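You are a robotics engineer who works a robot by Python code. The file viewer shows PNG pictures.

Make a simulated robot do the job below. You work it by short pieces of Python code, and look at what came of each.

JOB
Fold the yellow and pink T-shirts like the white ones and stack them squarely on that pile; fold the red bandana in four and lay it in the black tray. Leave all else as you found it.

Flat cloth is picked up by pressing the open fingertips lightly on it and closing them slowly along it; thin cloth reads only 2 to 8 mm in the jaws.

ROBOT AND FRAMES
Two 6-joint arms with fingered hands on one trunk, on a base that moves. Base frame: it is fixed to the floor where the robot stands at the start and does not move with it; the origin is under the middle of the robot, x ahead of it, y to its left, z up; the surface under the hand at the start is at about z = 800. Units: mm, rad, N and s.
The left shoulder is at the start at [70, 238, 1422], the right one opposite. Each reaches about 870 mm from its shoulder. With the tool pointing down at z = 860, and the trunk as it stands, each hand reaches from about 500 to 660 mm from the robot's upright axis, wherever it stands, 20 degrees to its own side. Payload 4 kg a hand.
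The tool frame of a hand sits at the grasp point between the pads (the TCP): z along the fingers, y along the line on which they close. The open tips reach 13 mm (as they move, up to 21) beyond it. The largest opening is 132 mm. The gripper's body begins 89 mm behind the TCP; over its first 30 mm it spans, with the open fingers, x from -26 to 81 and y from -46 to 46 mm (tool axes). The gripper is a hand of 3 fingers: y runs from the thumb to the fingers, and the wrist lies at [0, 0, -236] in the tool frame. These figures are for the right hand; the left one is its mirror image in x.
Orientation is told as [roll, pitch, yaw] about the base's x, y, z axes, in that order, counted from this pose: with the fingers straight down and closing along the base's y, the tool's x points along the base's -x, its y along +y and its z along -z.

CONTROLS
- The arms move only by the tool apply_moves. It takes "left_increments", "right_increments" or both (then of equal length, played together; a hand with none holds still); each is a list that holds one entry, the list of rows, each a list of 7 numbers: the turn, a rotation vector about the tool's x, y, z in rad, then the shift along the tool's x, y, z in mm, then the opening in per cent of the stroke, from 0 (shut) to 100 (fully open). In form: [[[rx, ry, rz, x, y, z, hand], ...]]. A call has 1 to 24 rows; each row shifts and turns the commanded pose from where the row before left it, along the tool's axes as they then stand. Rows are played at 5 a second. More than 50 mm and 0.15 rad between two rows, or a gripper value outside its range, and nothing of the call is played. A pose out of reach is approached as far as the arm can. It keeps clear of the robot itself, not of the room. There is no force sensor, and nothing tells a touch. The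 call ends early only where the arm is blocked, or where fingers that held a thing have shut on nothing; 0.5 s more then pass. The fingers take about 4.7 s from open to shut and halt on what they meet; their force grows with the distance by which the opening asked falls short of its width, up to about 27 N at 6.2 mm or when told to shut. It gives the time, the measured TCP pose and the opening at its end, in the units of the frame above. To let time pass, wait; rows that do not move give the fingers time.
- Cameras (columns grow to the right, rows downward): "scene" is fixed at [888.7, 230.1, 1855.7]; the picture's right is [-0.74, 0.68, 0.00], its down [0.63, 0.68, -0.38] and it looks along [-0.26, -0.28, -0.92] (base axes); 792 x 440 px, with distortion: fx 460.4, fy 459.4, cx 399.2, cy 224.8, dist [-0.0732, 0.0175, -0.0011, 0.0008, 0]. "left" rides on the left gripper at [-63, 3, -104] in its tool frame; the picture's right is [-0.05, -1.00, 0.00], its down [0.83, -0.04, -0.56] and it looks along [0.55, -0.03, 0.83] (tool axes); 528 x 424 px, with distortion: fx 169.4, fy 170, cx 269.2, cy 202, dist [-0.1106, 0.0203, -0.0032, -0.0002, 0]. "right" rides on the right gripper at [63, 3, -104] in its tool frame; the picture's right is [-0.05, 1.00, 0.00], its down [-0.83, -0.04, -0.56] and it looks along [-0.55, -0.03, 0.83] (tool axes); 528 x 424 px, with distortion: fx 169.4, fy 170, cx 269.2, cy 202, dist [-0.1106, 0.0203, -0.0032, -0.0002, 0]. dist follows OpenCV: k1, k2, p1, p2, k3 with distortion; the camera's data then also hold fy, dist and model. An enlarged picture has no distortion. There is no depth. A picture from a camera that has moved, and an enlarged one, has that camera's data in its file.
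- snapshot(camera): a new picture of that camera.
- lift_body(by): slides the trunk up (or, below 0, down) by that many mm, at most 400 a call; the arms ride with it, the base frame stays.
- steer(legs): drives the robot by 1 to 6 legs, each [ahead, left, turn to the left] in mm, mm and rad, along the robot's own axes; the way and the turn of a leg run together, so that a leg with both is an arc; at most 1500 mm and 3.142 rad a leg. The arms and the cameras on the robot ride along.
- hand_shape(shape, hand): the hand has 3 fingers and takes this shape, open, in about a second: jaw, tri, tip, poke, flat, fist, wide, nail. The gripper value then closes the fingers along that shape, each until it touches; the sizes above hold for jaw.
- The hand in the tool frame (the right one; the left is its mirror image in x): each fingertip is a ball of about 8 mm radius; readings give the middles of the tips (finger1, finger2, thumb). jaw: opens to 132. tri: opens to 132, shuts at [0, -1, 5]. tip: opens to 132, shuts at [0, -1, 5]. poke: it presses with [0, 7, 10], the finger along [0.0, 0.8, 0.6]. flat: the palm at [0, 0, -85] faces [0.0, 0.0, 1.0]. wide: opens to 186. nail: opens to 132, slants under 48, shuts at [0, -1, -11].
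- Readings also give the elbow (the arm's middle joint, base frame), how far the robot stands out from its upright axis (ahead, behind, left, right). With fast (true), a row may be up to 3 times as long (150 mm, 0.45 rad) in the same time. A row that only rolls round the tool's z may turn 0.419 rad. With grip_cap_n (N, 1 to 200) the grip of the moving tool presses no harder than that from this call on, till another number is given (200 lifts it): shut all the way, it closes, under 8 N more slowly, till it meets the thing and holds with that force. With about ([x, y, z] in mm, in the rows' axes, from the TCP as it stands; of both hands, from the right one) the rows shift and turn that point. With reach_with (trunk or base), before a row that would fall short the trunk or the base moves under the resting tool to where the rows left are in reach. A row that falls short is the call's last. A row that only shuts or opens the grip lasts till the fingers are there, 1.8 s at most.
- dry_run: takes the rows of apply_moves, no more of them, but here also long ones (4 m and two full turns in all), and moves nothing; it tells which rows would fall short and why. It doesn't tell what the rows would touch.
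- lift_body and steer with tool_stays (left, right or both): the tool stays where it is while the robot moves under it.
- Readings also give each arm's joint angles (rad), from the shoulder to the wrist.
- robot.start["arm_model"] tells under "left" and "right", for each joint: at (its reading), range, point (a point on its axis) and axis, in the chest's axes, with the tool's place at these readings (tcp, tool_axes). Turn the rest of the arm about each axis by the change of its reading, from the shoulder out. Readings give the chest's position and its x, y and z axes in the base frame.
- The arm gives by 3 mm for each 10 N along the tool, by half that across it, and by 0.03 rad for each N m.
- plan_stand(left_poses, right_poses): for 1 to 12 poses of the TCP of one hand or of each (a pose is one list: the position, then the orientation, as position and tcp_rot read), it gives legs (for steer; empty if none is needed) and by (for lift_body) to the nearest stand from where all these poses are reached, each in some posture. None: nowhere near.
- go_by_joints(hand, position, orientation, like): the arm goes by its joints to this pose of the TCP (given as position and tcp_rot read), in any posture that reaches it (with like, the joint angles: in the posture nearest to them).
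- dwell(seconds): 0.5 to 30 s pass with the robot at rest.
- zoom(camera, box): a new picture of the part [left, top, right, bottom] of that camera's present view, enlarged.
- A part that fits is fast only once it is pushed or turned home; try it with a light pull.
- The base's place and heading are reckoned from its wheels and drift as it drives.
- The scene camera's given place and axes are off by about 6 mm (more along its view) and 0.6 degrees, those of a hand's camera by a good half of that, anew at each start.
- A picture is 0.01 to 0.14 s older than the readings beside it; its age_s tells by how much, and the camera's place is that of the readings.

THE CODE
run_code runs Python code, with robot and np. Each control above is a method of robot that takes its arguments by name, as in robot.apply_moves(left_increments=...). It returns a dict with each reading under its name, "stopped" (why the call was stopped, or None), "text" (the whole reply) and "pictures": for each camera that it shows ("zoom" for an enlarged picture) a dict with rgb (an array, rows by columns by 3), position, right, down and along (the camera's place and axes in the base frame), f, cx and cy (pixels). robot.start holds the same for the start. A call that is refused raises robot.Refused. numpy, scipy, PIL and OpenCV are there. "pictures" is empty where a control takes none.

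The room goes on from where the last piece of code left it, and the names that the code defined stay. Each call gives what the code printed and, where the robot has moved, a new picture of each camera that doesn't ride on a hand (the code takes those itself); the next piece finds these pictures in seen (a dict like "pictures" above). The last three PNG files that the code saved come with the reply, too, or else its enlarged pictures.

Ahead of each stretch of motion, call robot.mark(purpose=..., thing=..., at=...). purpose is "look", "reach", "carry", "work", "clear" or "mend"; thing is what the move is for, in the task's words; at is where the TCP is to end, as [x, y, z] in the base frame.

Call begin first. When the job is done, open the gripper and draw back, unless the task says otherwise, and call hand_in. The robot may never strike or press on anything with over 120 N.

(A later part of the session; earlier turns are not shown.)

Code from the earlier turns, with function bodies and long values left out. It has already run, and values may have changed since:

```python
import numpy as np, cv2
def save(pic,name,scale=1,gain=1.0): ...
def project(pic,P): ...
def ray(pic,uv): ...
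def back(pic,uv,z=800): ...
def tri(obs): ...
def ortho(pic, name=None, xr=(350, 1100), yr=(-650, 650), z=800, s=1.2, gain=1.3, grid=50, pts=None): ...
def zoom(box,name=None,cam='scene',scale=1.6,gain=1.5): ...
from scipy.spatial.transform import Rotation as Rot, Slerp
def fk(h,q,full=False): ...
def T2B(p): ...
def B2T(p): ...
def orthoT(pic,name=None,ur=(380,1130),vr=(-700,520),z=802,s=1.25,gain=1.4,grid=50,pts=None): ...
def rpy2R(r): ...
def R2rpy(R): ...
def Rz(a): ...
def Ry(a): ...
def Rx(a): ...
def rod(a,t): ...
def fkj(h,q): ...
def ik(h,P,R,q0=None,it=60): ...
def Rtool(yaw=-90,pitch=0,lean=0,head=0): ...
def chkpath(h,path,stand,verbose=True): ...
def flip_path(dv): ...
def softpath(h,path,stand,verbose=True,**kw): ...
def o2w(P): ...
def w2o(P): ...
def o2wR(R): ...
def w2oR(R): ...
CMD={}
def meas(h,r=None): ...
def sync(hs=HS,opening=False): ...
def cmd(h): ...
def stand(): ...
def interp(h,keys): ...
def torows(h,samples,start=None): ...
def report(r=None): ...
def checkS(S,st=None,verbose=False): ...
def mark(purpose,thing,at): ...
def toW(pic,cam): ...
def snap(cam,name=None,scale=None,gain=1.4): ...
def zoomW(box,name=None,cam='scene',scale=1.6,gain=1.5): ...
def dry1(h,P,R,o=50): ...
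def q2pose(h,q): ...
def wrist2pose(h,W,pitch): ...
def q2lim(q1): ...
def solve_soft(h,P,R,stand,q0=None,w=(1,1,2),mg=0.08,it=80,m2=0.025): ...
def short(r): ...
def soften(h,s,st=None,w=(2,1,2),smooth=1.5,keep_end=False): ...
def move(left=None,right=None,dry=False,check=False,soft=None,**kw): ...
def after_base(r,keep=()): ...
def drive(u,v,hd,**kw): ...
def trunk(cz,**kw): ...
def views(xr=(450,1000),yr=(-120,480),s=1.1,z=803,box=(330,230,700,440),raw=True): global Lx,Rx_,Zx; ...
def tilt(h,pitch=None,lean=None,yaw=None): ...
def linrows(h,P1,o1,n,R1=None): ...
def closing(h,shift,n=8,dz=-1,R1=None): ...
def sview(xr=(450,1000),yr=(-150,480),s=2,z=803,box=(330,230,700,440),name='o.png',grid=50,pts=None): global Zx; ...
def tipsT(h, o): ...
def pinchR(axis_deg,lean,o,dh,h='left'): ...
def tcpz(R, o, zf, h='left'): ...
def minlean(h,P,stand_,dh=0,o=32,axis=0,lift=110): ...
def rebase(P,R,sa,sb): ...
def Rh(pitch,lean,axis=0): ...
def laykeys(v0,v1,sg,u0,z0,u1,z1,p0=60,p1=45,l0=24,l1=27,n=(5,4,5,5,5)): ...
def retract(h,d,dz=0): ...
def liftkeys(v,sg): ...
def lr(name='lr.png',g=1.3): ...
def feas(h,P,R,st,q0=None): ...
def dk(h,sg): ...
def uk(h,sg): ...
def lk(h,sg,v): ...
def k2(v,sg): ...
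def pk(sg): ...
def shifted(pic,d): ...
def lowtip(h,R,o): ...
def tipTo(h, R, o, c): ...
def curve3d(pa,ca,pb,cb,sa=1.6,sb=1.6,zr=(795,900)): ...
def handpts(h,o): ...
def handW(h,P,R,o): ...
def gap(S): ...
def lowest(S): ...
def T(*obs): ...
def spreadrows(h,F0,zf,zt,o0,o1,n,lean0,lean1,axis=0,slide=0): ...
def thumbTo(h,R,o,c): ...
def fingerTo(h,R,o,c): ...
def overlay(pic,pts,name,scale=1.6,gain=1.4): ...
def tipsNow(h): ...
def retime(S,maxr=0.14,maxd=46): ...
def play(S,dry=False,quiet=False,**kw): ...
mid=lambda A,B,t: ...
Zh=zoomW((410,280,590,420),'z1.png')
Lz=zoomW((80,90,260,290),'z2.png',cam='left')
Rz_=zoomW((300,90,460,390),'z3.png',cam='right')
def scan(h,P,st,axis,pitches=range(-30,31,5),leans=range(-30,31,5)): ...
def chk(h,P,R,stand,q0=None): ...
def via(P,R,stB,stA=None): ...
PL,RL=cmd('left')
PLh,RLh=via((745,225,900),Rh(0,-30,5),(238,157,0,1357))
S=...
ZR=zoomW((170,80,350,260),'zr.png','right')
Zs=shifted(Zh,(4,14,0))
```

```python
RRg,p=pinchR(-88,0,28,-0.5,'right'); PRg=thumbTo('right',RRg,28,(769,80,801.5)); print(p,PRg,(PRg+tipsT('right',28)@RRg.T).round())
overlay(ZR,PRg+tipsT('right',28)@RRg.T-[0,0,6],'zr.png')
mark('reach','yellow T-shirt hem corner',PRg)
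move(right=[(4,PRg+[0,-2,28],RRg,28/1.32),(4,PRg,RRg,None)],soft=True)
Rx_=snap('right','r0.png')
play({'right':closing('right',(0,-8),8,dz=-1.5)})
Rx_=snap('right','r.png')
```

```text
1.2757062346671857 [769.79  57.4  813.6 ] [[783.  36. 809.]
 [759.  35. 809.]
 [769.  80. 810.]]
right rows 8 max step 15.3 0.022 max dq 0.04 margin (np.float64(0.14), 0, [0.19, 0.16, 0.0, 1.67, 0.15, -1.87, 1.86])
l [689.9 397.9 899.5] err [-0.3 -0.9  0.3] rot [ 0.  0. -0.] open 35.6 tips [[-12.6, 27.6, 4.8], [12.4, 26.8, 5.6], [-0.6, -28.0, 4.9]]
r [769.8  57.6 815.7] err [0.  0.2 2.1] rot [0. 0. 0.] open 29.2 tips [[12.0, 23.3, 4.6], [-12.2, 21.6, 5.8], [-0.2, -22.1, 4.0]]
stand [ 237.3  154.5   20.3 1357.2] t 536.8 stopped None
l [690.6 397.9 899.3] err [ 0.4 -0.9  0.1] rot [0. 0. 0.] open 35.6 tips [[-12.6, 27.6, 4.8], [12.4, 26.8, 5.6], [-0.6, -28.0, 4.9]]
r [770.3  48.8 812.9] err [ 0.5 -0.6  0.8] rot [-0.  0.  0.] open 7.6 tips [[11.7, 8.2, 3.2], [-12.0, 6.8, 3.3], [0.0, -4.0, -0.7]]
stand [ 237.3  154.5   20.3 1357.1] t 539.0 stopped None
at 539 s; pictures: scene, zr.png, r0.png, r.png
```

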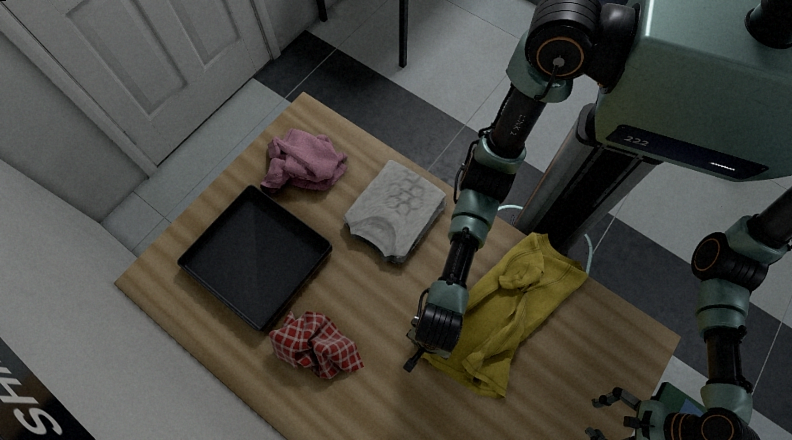

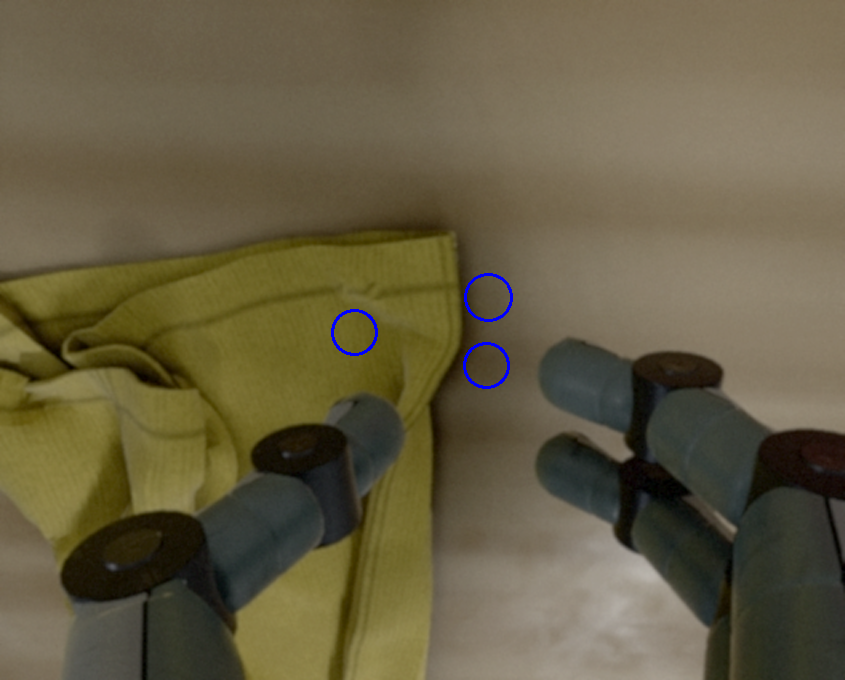

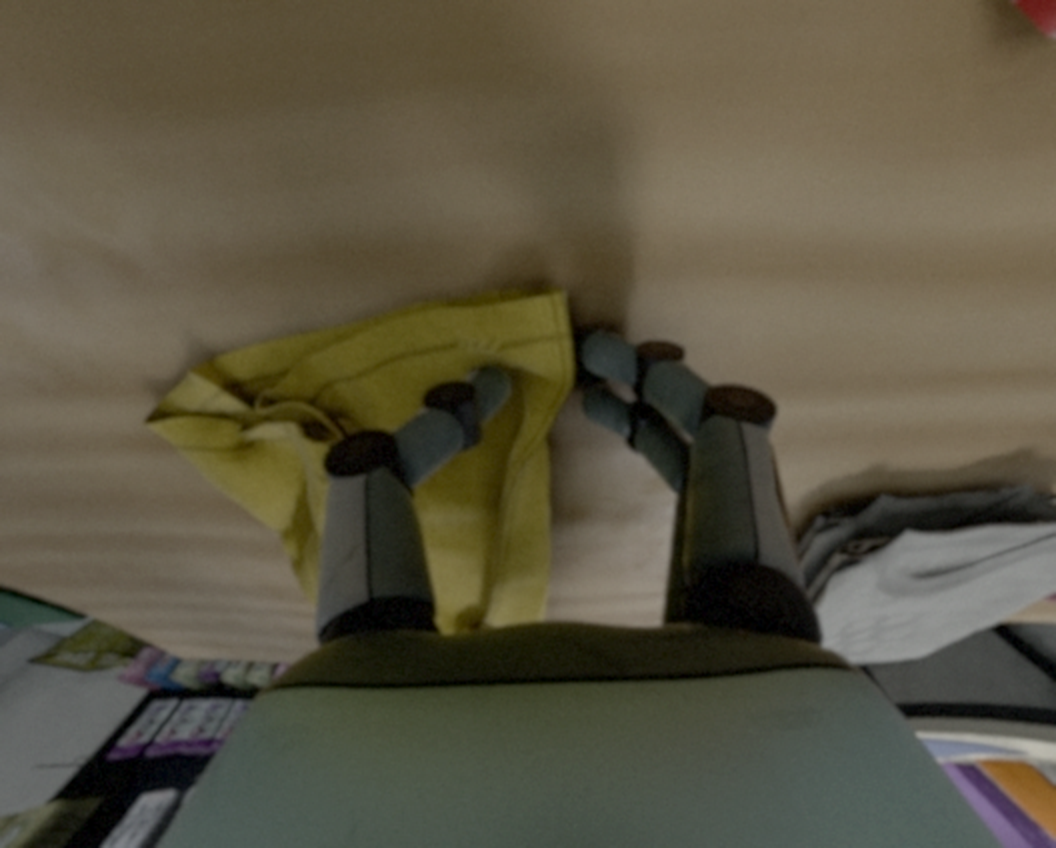

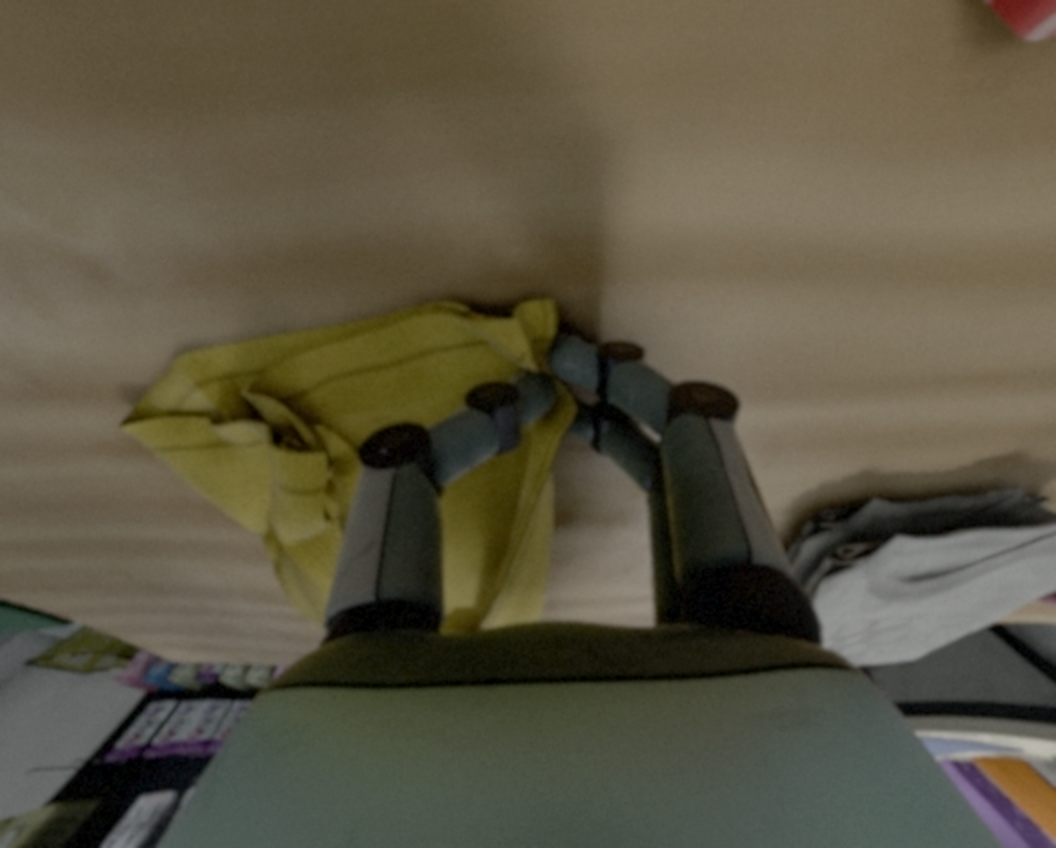

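```python
PR,RR=cmd('right')
mark('work','yellow T-shirt hem corner',(762,2,836))
S=move(right=[(2,PR+[0,-3,12],None,0),(6,(762,2,834),Rh(-12,0,-92),0)],soft=True,check=True); play(S)
views(xr=(350,880),yr=(-60,400),s=1.3,z=806,box=(370,200,660,440))
```

```text
right rows 8 max step 10.0 0.057 max dq 0.12 margin (np.float64(0.27), 0, [0.15, 0.11, 0.0, 1.53, 0.09, -1.69, 1.88])
l [690.8 397.5 899.4] err [ 0.6 -1.2  0.2] rot [ 0.  0. -0.] open 35.6 tips [[-12.6, 27.6, 4.8], [12.4, 26.8, 5.6], [-0.6, -28.0, 4.9]]
r [762.    2.2 834.1] err [0.  0.2 0.1] rot [ 0. -0. -0.] open 6.5 tips [[11.7, 8.2, 3.2], [-12.0, 6.8, 3.3], [0.0, -4.0, -0.7]]
stand [ 237.3  154.5   20.3 1357.1] t 541.6 stopped None
at 542 s; pictures: scene, l.png, z1.png, o.png
```

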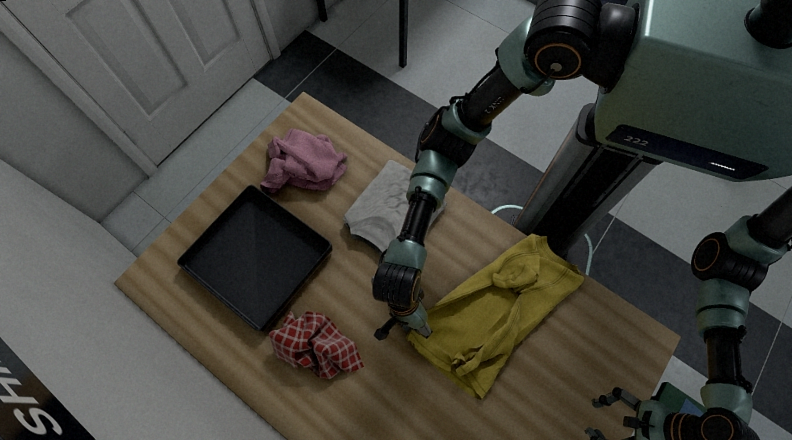

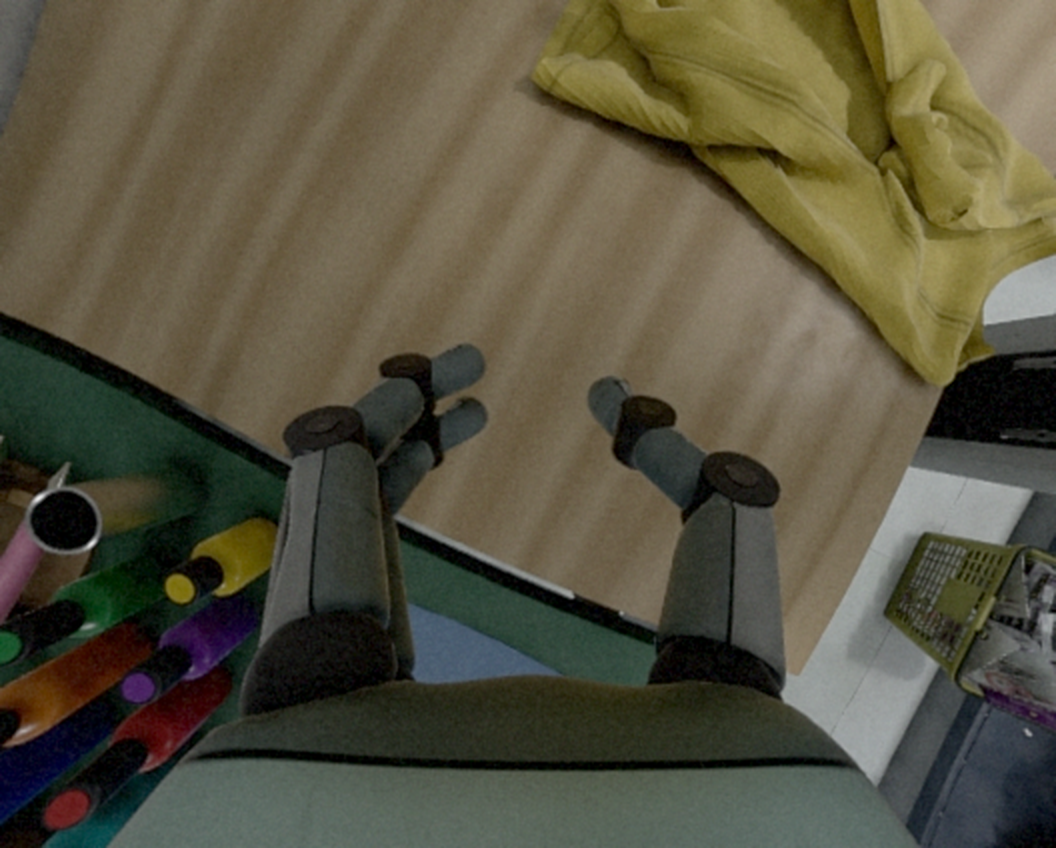

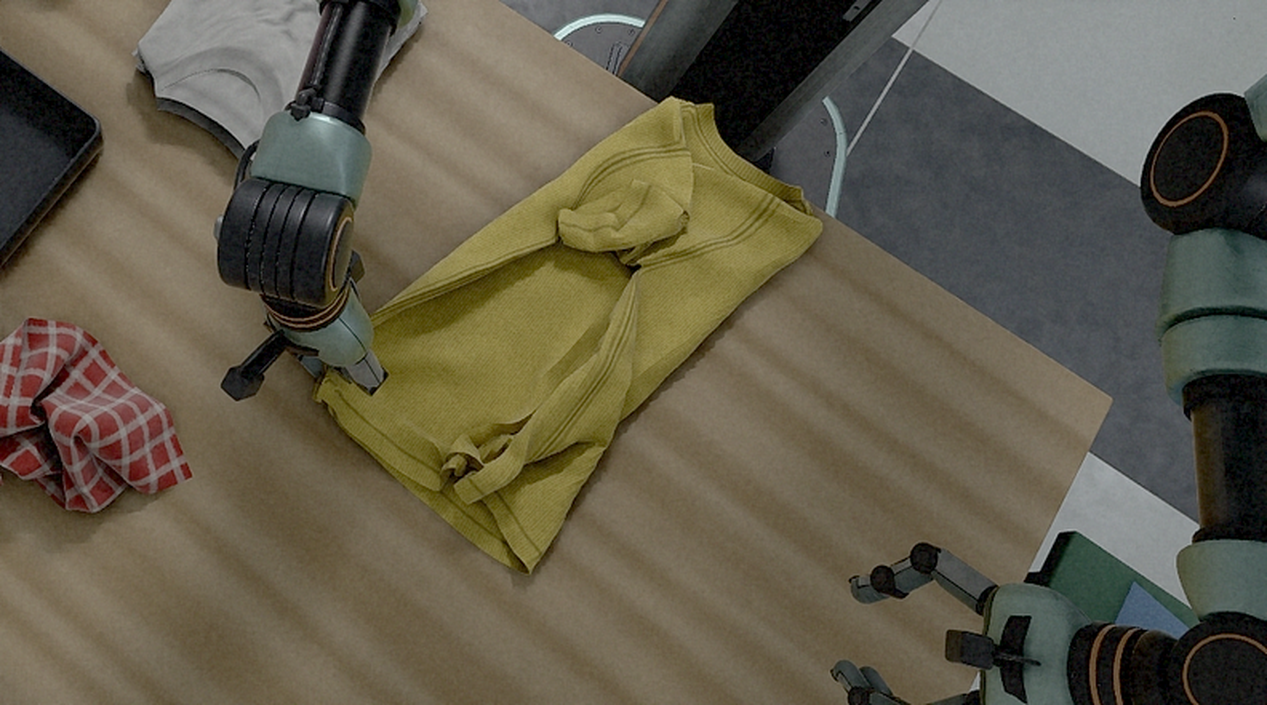

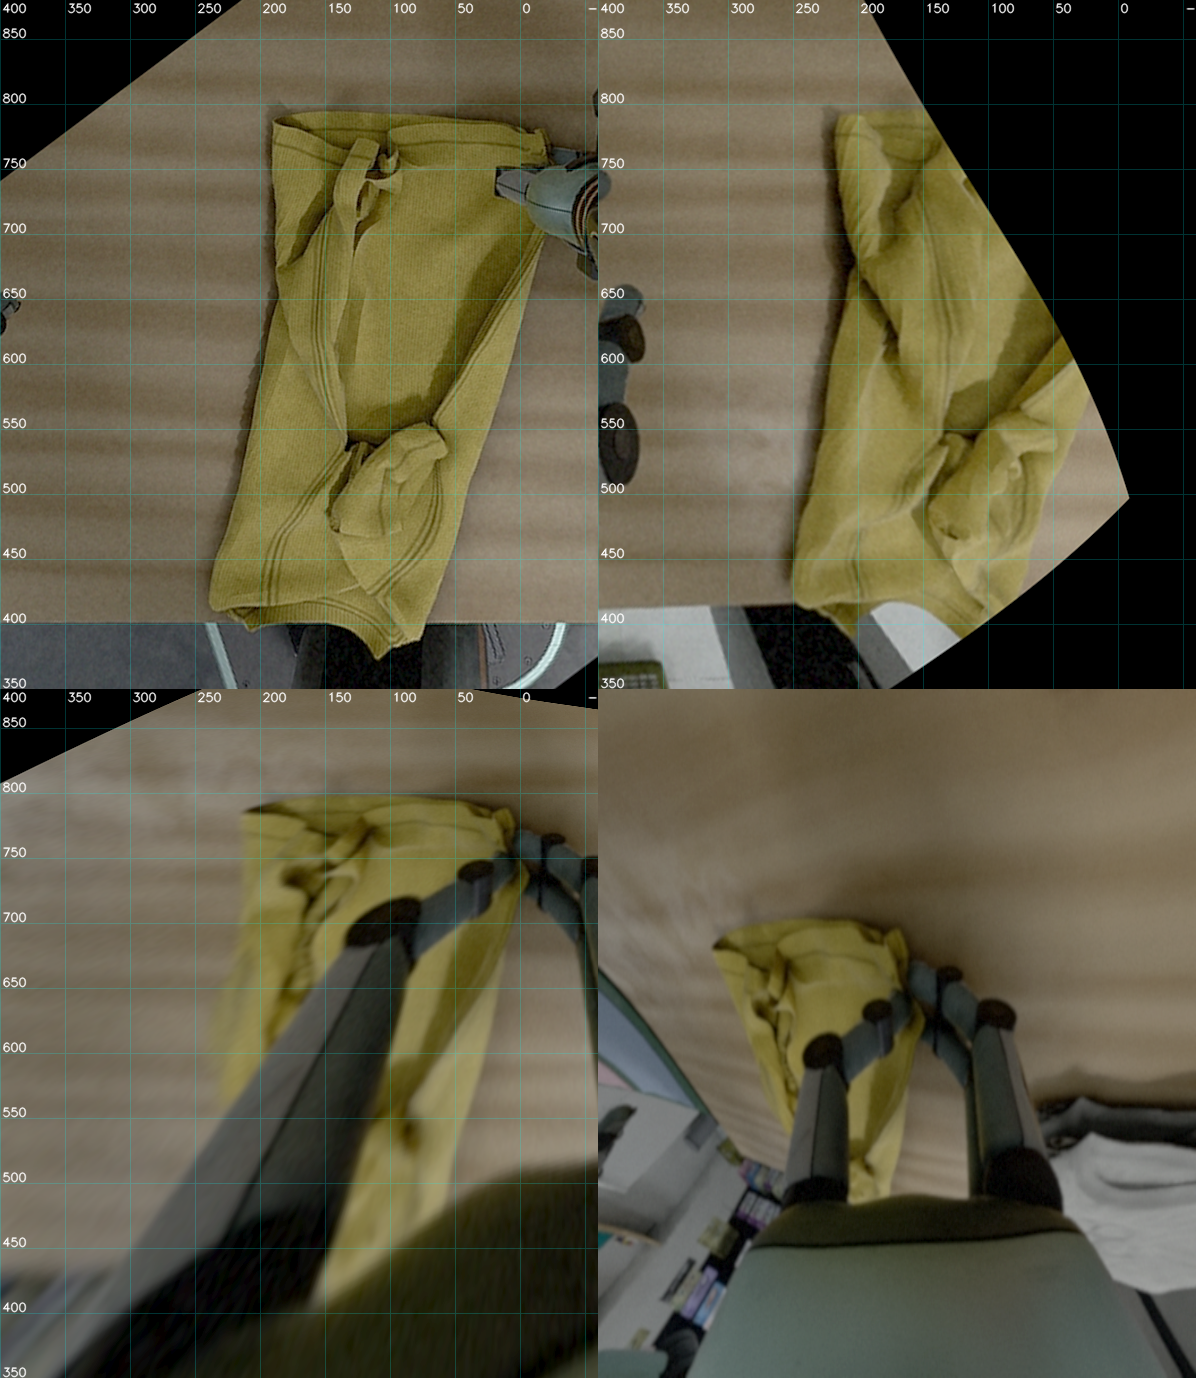

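```python
mark('work','yellow T-shirt hem corner',(770,94,824))
S=move(right=[(3,(764,18,860),Rh(-8,0,-92),0),(4,(769,52,871),Rh(0,0,-94),0),(3,(771,80,856),Rh(6,0,-95),0),(4,(771,94,824),Rh(10,0,-96),0)],soft=True,check=True); play(S)
views(xr=(350,880),yr=(-60,400),s=1.3,z=806,box=(370,200,660,440))
ZR=zoomW((140,90,340,250),'zr.png','right')
```

```text
right rows 14 max step 12.3 0.039 max dq 0.09 margin (np.float64(0.08), 13, [0.26, -0.08, 0.0, 1.4, -0.24, -1.74, 2.02])
l [690.6 398.1 899.3] err [ 0.4 -0.7  0.1] rot [0. 0. 0.] open 35.6 tips [[-12.6, 27.6, 4.8], [12.4, 26.8, 5.6], [-0.6, -28.0, 4.9]]
r [770.9  94.3 824.2] err [-0.1  0.3  0.2] rot [-0.  0.  0.] open 6.5 tips [[11.7, 8.2, 3.2], [-12.0, 6.8, 3.3], [0.0, -4.0, -0.7]]
stand [ 237.3  154.5   20.3 1357.1] t 545.0 stopped None
at 545 s; pictures: scene, z1.png, o.png, zr.png
```

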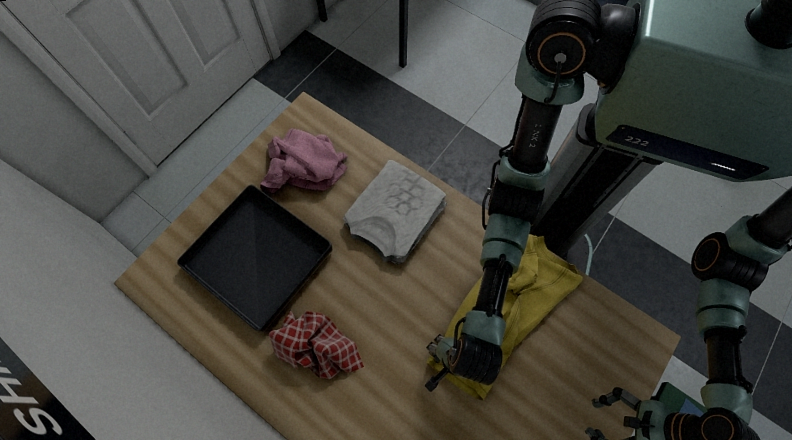

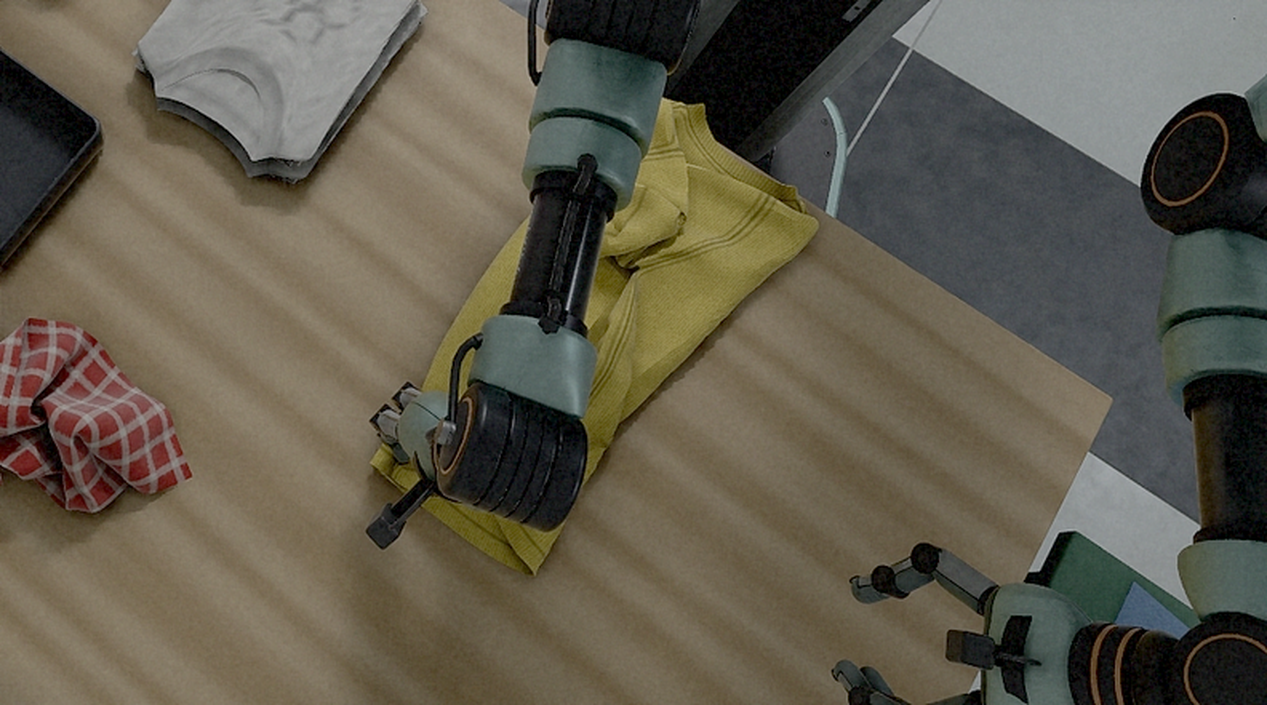

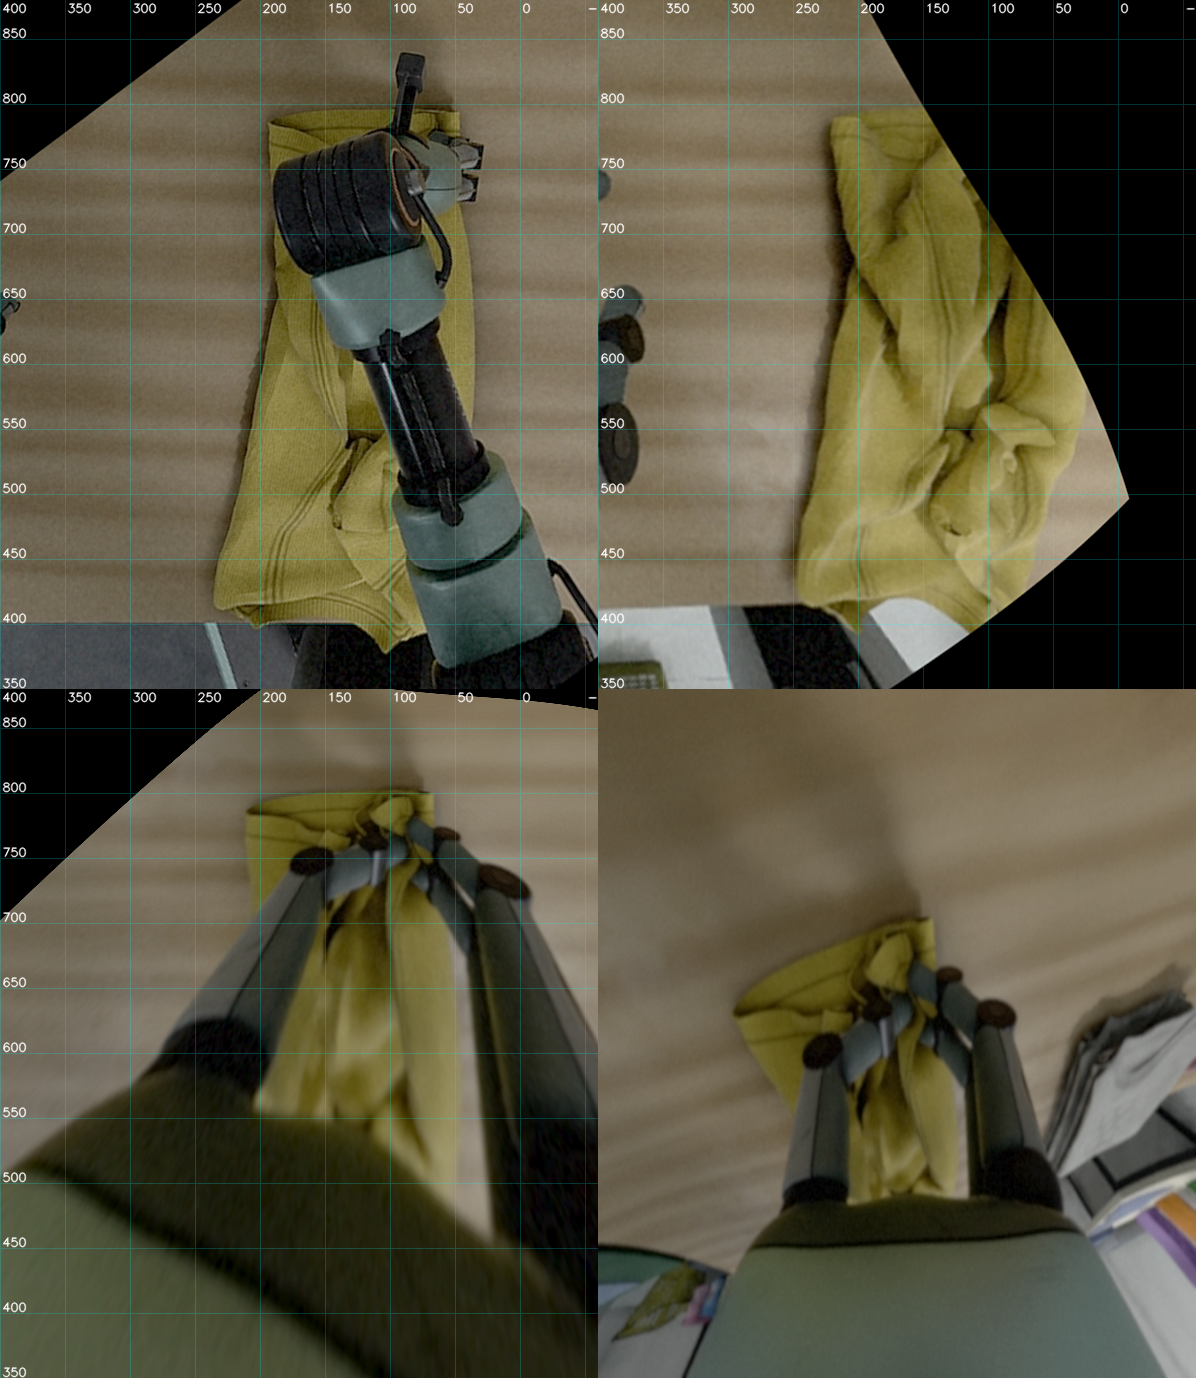

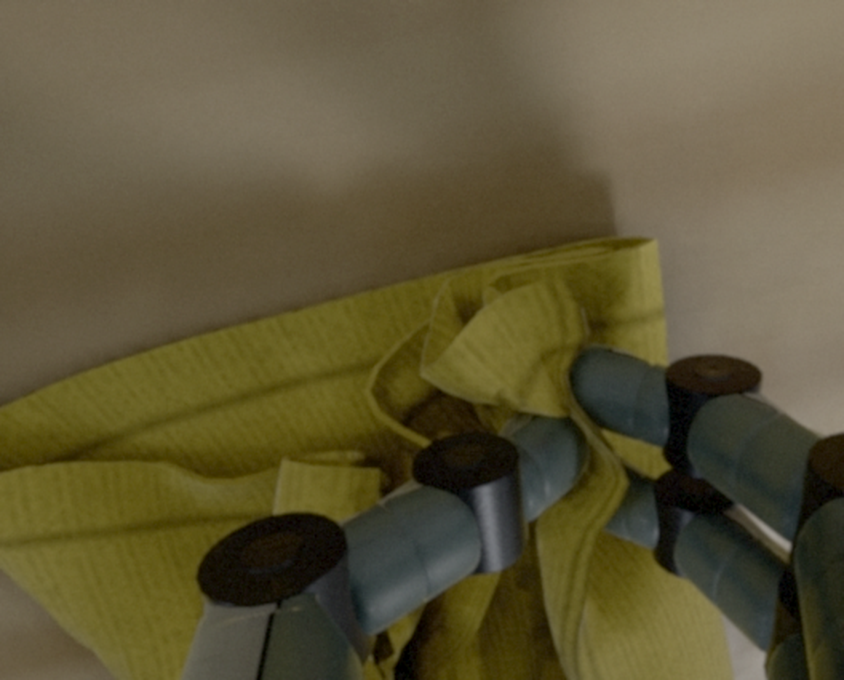

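```python
stN=(238,150,-4,1357)
PRh,RRh=via((775,85,900),Rh(0,30,-3),stN)
print(PRh)
mark('work','yellow T-shirt hem corner',(772,128,824))
S=move(right=[(2,(771,104,830),None,0),(4,(772,128,825),Rh(8,0,-96),0),(4,(772,138,824),None,20),(4,(772,136,862),None,28),(10,PRh,RRh,28)],soft=True,check=True); print(lowest(S),gap(S)); play(S)
mark('reach','yellow T-shirt hem',(775,85,900))
drive(238,150,-4)
views(xr=(350,880),yr=(-60,400),s=1.3,z=806,box=(370,200,660,440))
lr()
```

```text
[753.5  316.09 900.  ]
right rows 24 max step 26.0 0.351 max dq 0.31 margin (np.float64(-0.01), 18, [0.24, -0.17, 0.0, 1.6, 0.08, -1.7, 1.15])
{'right': [812, 815, 814, 813, 812, 811, 810, 809, 809, 808, 813, 824, 837, 846, 852, 859, 863, 866, 867, 869, 872, 875, 878, 880]} [196, 191, 186, 183, 181, 180, 178, 177, 176, 176, 178, 181, 185, 190, 193, 181, 166, 152, 142, 127, 109, 94, 76, 65]
DRY: ["right hand would fall short: row 22, 23, 24 (row 22: the arm would meet the robot's body; short by 9.0 mm and 0.122 rad; the last pose is in reach with the trunk moved by 50.0 mm; with reach_with the robot looks for a place from which the rows are in reach)"]
Traceback (most recent call last):
  File "code220", line 5, in <module>
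    S=move(right=[(2,(771,104,830),None,0),(4,(772,128,825),Rh(8,0,-96),0),(4,(772,138,824),None,20),(4,(772,136,862),None,28),(10,PRh,RRh,28)],soft=True,check=True); print(lowest(S),gap(S)); play(S)
                                                                                                                                                                                                ~~~~^^^
  File "code185", line 14, in play
    def play(S,dry=False,quiet=False,**kw): return _play(S if kw.get('fast') else retime(S),dry,quiet,**kw)
                                                   ~~~~~^^^^^^^^^^^^^^^^^^^^^^^^^^^^^^^^^^^^^^^^^^^^^^^^^^^
  File "code16", line 11, in play
    if not dry: raise RuntimeError('not played')
                ^^^^^^^^^^^^^^^^^^^^^^^^^^^^^^^^
RuntimeError: not played
at 551 s; pictures: scene
```

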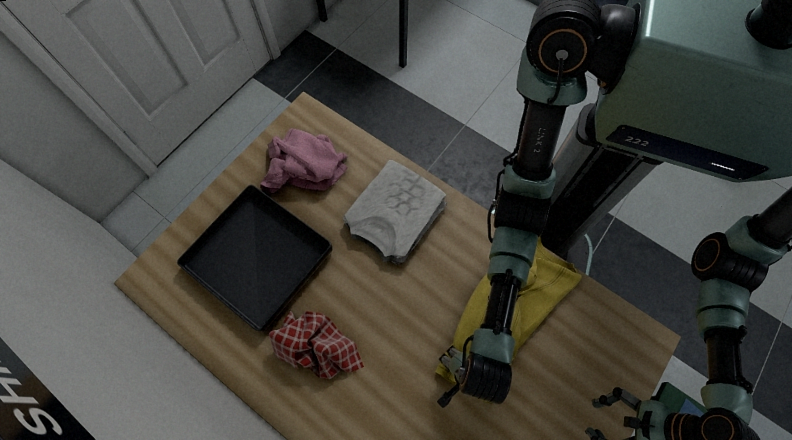

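```python
report(); print(CMD['right'][2], cmd('right')[0])
Rx_=snap('right','r.png')
```

```text
l [690.6 398.2 899.2] err [ 0.4 -0.6  0. ] rot [0. 0. 0.] open 35.6 tips [[-12.6, 27.6, 4.8], [12.4, 26.8, 5.6], [-0.6, -28.0, 4.9]]
r [772.2 138.6 823.9] err [ 0.2  1.1 -0.1] rot [-0.  0. -0.] open 22.7 tips [[12.4, 19.8, 5.0], [-11.5, 18.8, 5.4], [-0.8, -20.7, 4.3]]
stand [ 237.3  154.5   20.3 1357.1] t 550.5 stopped None
17.21311475409836 [772.   137.5  824.04]
at 551 s; pictures: r.png
```

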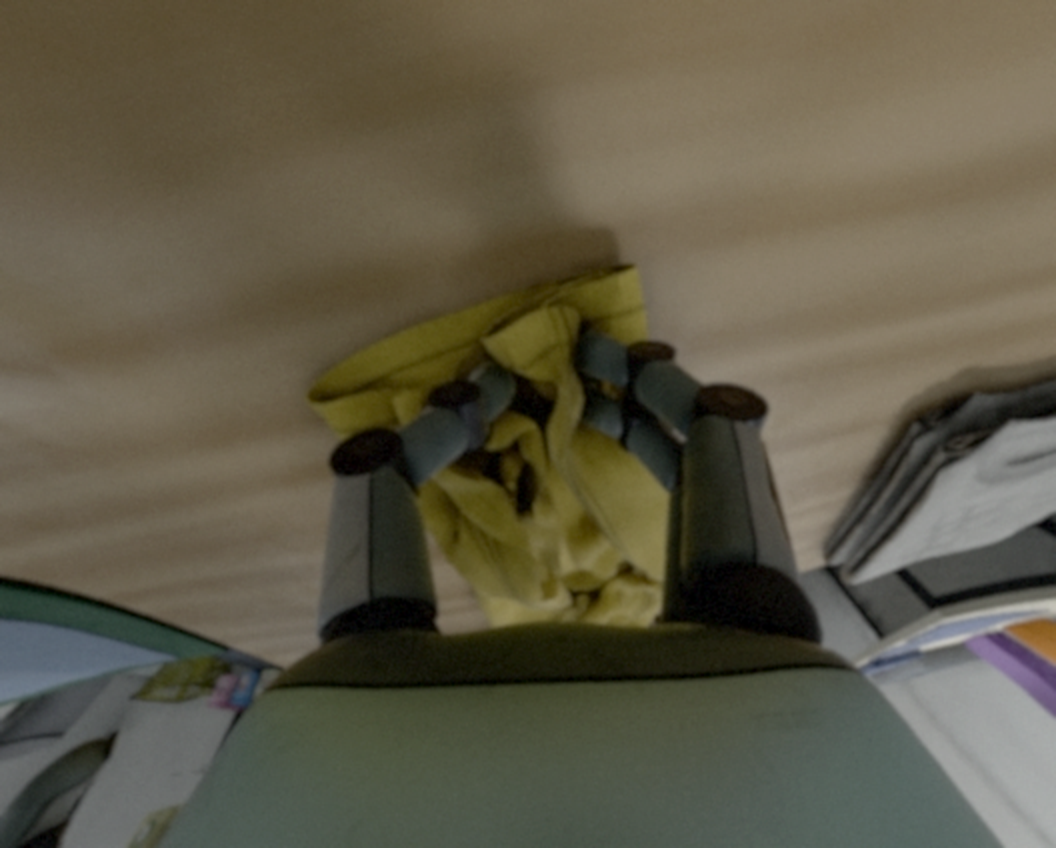

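```python
def retime(S,maxr=0.14,maxd=46):
    from scipy.ndimage import gaussian_filter1d, maximum_filter1d
    n=max(len(s) for s in S.values()); S={h:s+[s[-1]]*(n-len(s)) for h,s in S.items()}
    k=np.ones(n)
    for h,s in S.items():
        rows=np.array(torows(h,s)); k=np.maximum(k,np.maximum(np.linalg.norm(rows[:,:3],axis=1)/maxr,np.linalg.norm(rows[:,3:6],axis=1)/maxd))
    if k.max()<=1: return S
    k=np.maximum(k,gaussian_filter1d(k,0.8,mode='nearest'))
    c=np.concatenate([[0],np.cumsum(k)]); m=int(np.ceil(c[-1])); t=np.interp(np.linspace(0,c[-1],m+1)[1:],c,np.arange(n+1)); out={}
    for h,s in S.items():
        P0,R0=cmd(h); Ps=np.array([P0]+[a[0] for a in s]); Os=np.array([CMD[h][2]]+[a[2] for a in s])
        sl=Slerp(np.arange(n+1),Rot.from_matrix([R0]+[a[1] for a in s]))
        out[h]=[(np.array([np.interp(x,np.arange(n+1),Ps[:,i]) for i in range(3)]),sl(min(x,n)).as_matrix(),float(np.interp(x,np.arange(n+1),Os))) for x in t]
    return out
PRh,RRh=via((775,70,900),Rh(0,34,-3),stN)
PR,RR=cmd('right')
S=move(right=[(3,PR+[0,14,14],None,26),(3,PR+[0,20,46],None,28),(5,(772,190,890),Rh(-8,20,-45),28),(6,PRh,RRh,28)],soft=True,check=True); print(lowest(S),gap(S),len(retime(S)['right']))
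mark('reach','yellow T-shirt hem',(775,70,900))
play(S)
drive(238,150,-4)
views(xr=(350,880),yr=(-60,400),s=1.3,z=806,box=(370,200,660,440))
lr()
```

```text
right rows 17 max step 24.3 0.272 max dq 0.23 margin (np.float64(0.01), 7, [0.33, -0.15, 0.0, 1.48, -0.11, -1.85, 1.83])
{'right': [812, 816, 822, 832, 845, 855, 861, 866, 867, 868, 869, 871, 873, 876, 878, 880, 881]} [177, 174, 174, 176, 180, 179, 176, 172, 171, 173, 172, 164, 148, 129, 111, 92, 80] 23
l [690.6 398.2 899.1] err [ 0.4 -0.6 -0.1] rot [0. 0. 0.] open 35.6 tips [[-12.6, 27.6, 4.8], [12.4, 26.8, 5.6], [-0.6, -28.0, 4.9]]
r [760.3 301.9 899.5] err [ 0.7 -0.5 -0.5] rot [-0.  0.  0.] open 35.9 tips [[11.9, 25.3, 4.7], [-11.7, 25.7, 4.5], [0.5, -27.1, 3.4]]
stand [ 237.3  154.5   20.3 1357.1] t 556.2 stopped None
l [750.8 188.6 899.2] err [0. 0. 0.] rot [0. 0. 0.] open 35.6 tips [[-12.6, 27.6, 4.8], [12.4, 26.8, 5.6], [-0.6, -28.0, 4.9]]
r [775.5  72.3 899.6] err [0. 0. 0.] rot [0. 0. 0.] open 35.9 tips [[11.9, 25.3, 4.7], [-11.7, 25.7, 4.5], [0.5, -27.1, 3.4]]
stand [ 232.5  155.9   -3.6 1357.1] t 558.1 stopped None
at 558 s; pictures: scene, z1.png, o.png, lr.png
```

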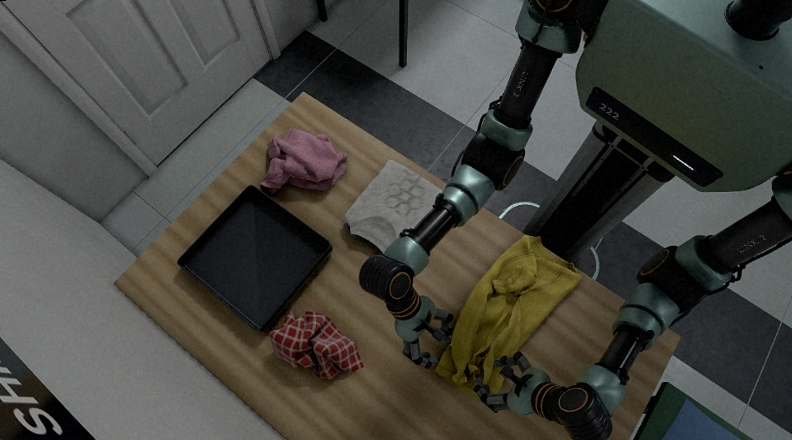

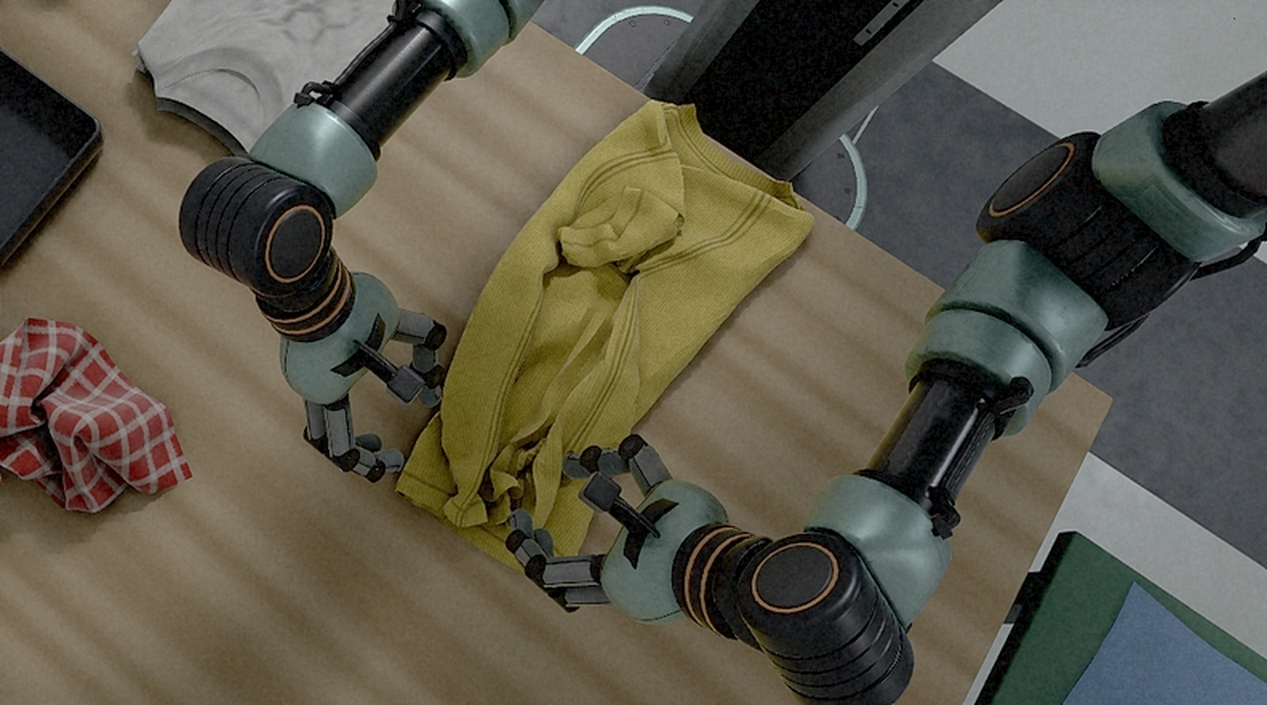

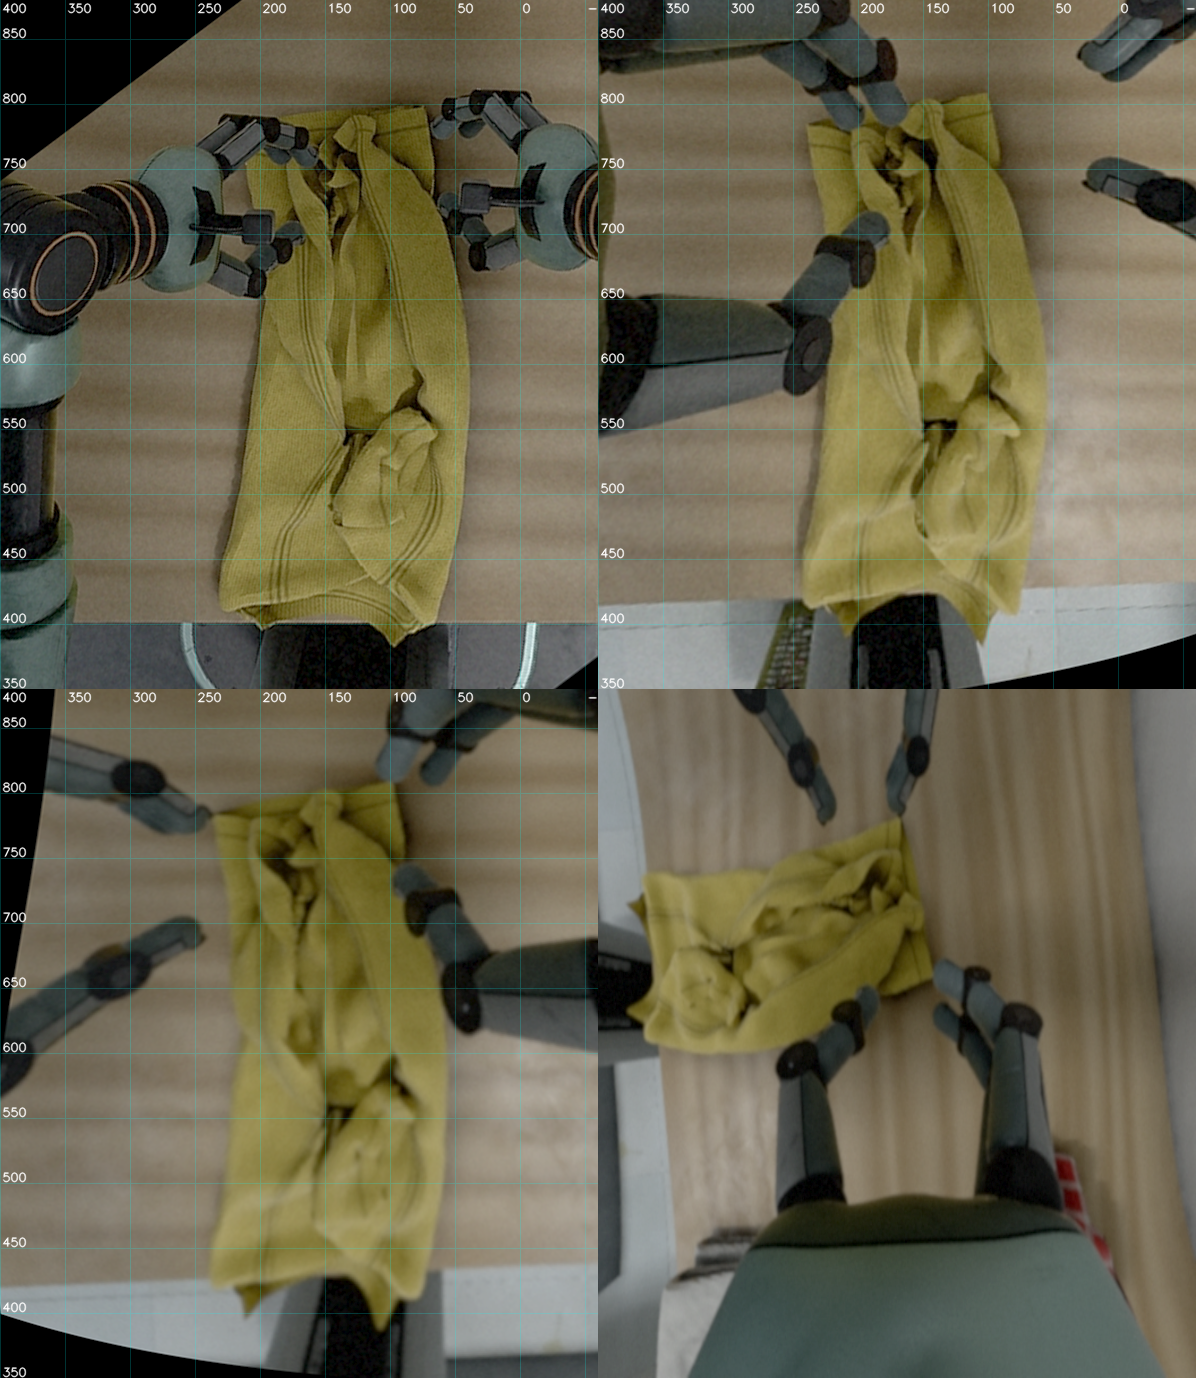

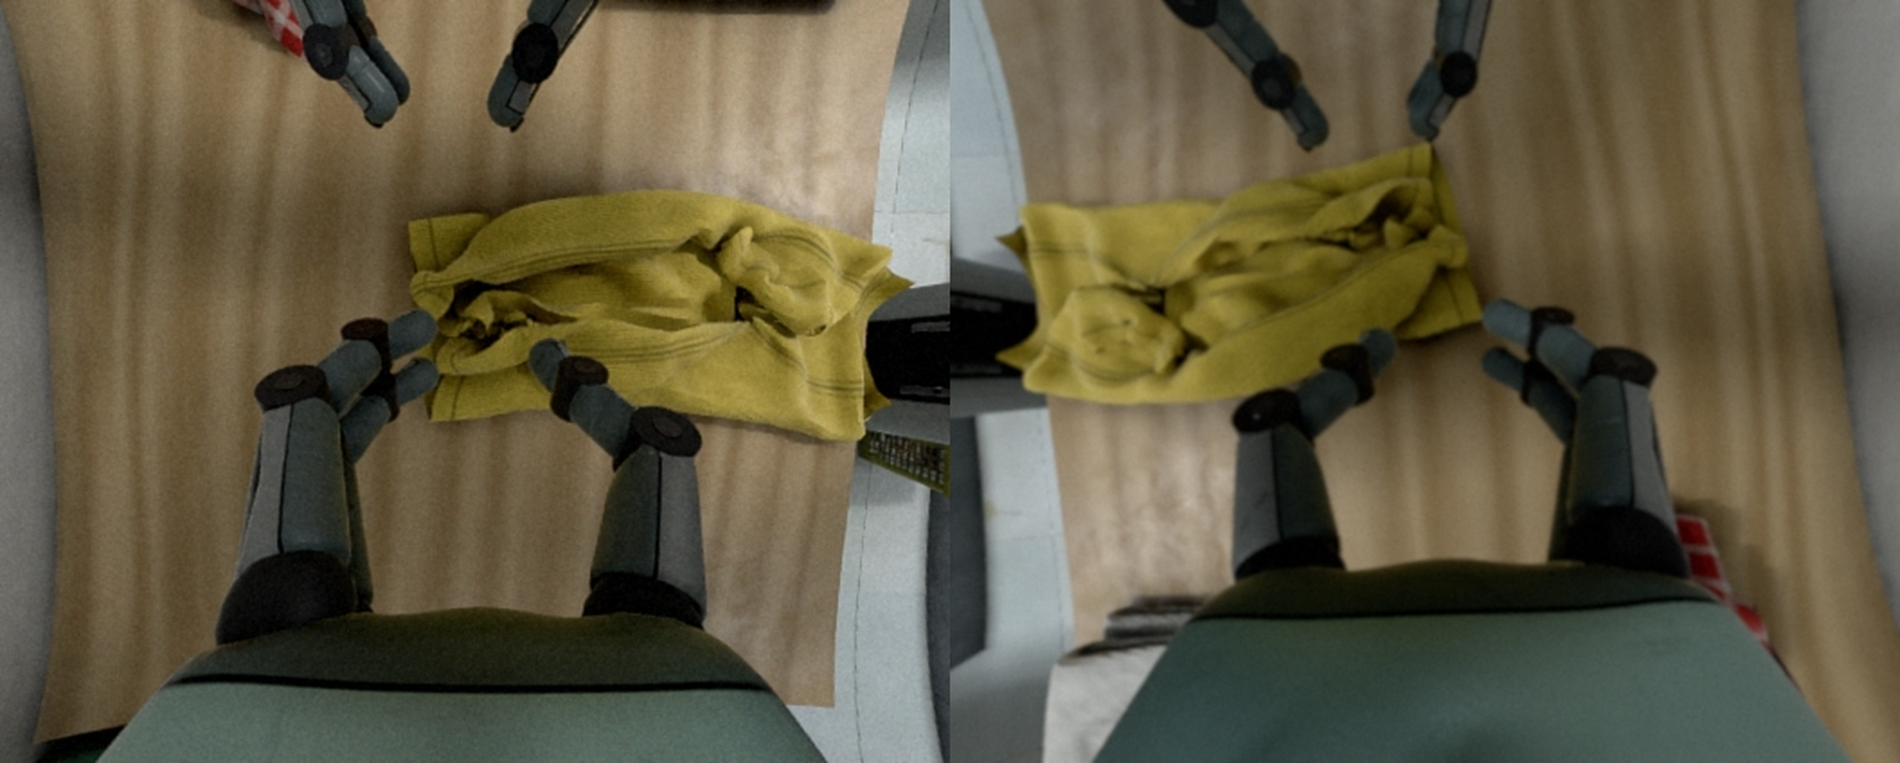

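```python
ZL=zoomW((210,80,520,270),'zl.png','left'); ZR=zoomW((10,60,320,250),'zr.png','right')
import os; print(sorted(os.listdir('.')))
```

```text
['.link', '.mark', '.new', '.shown', 'a.png', 'b.png', 'c.png', 'l.png', 'l0.png', 'lr.png', 'now.json', 'o.png', 'pics', 'printed.txt', 'r.png', 'r0.png', 's.png', 's0.png', 'z.png', 'z1.png', 'z2.png', 'z3.png', 'zl.png', 'zl2.png', 'zr.png', 'zr2.png', 'zs.png']
at 558 s; pictures: zl.png, zr.png
```

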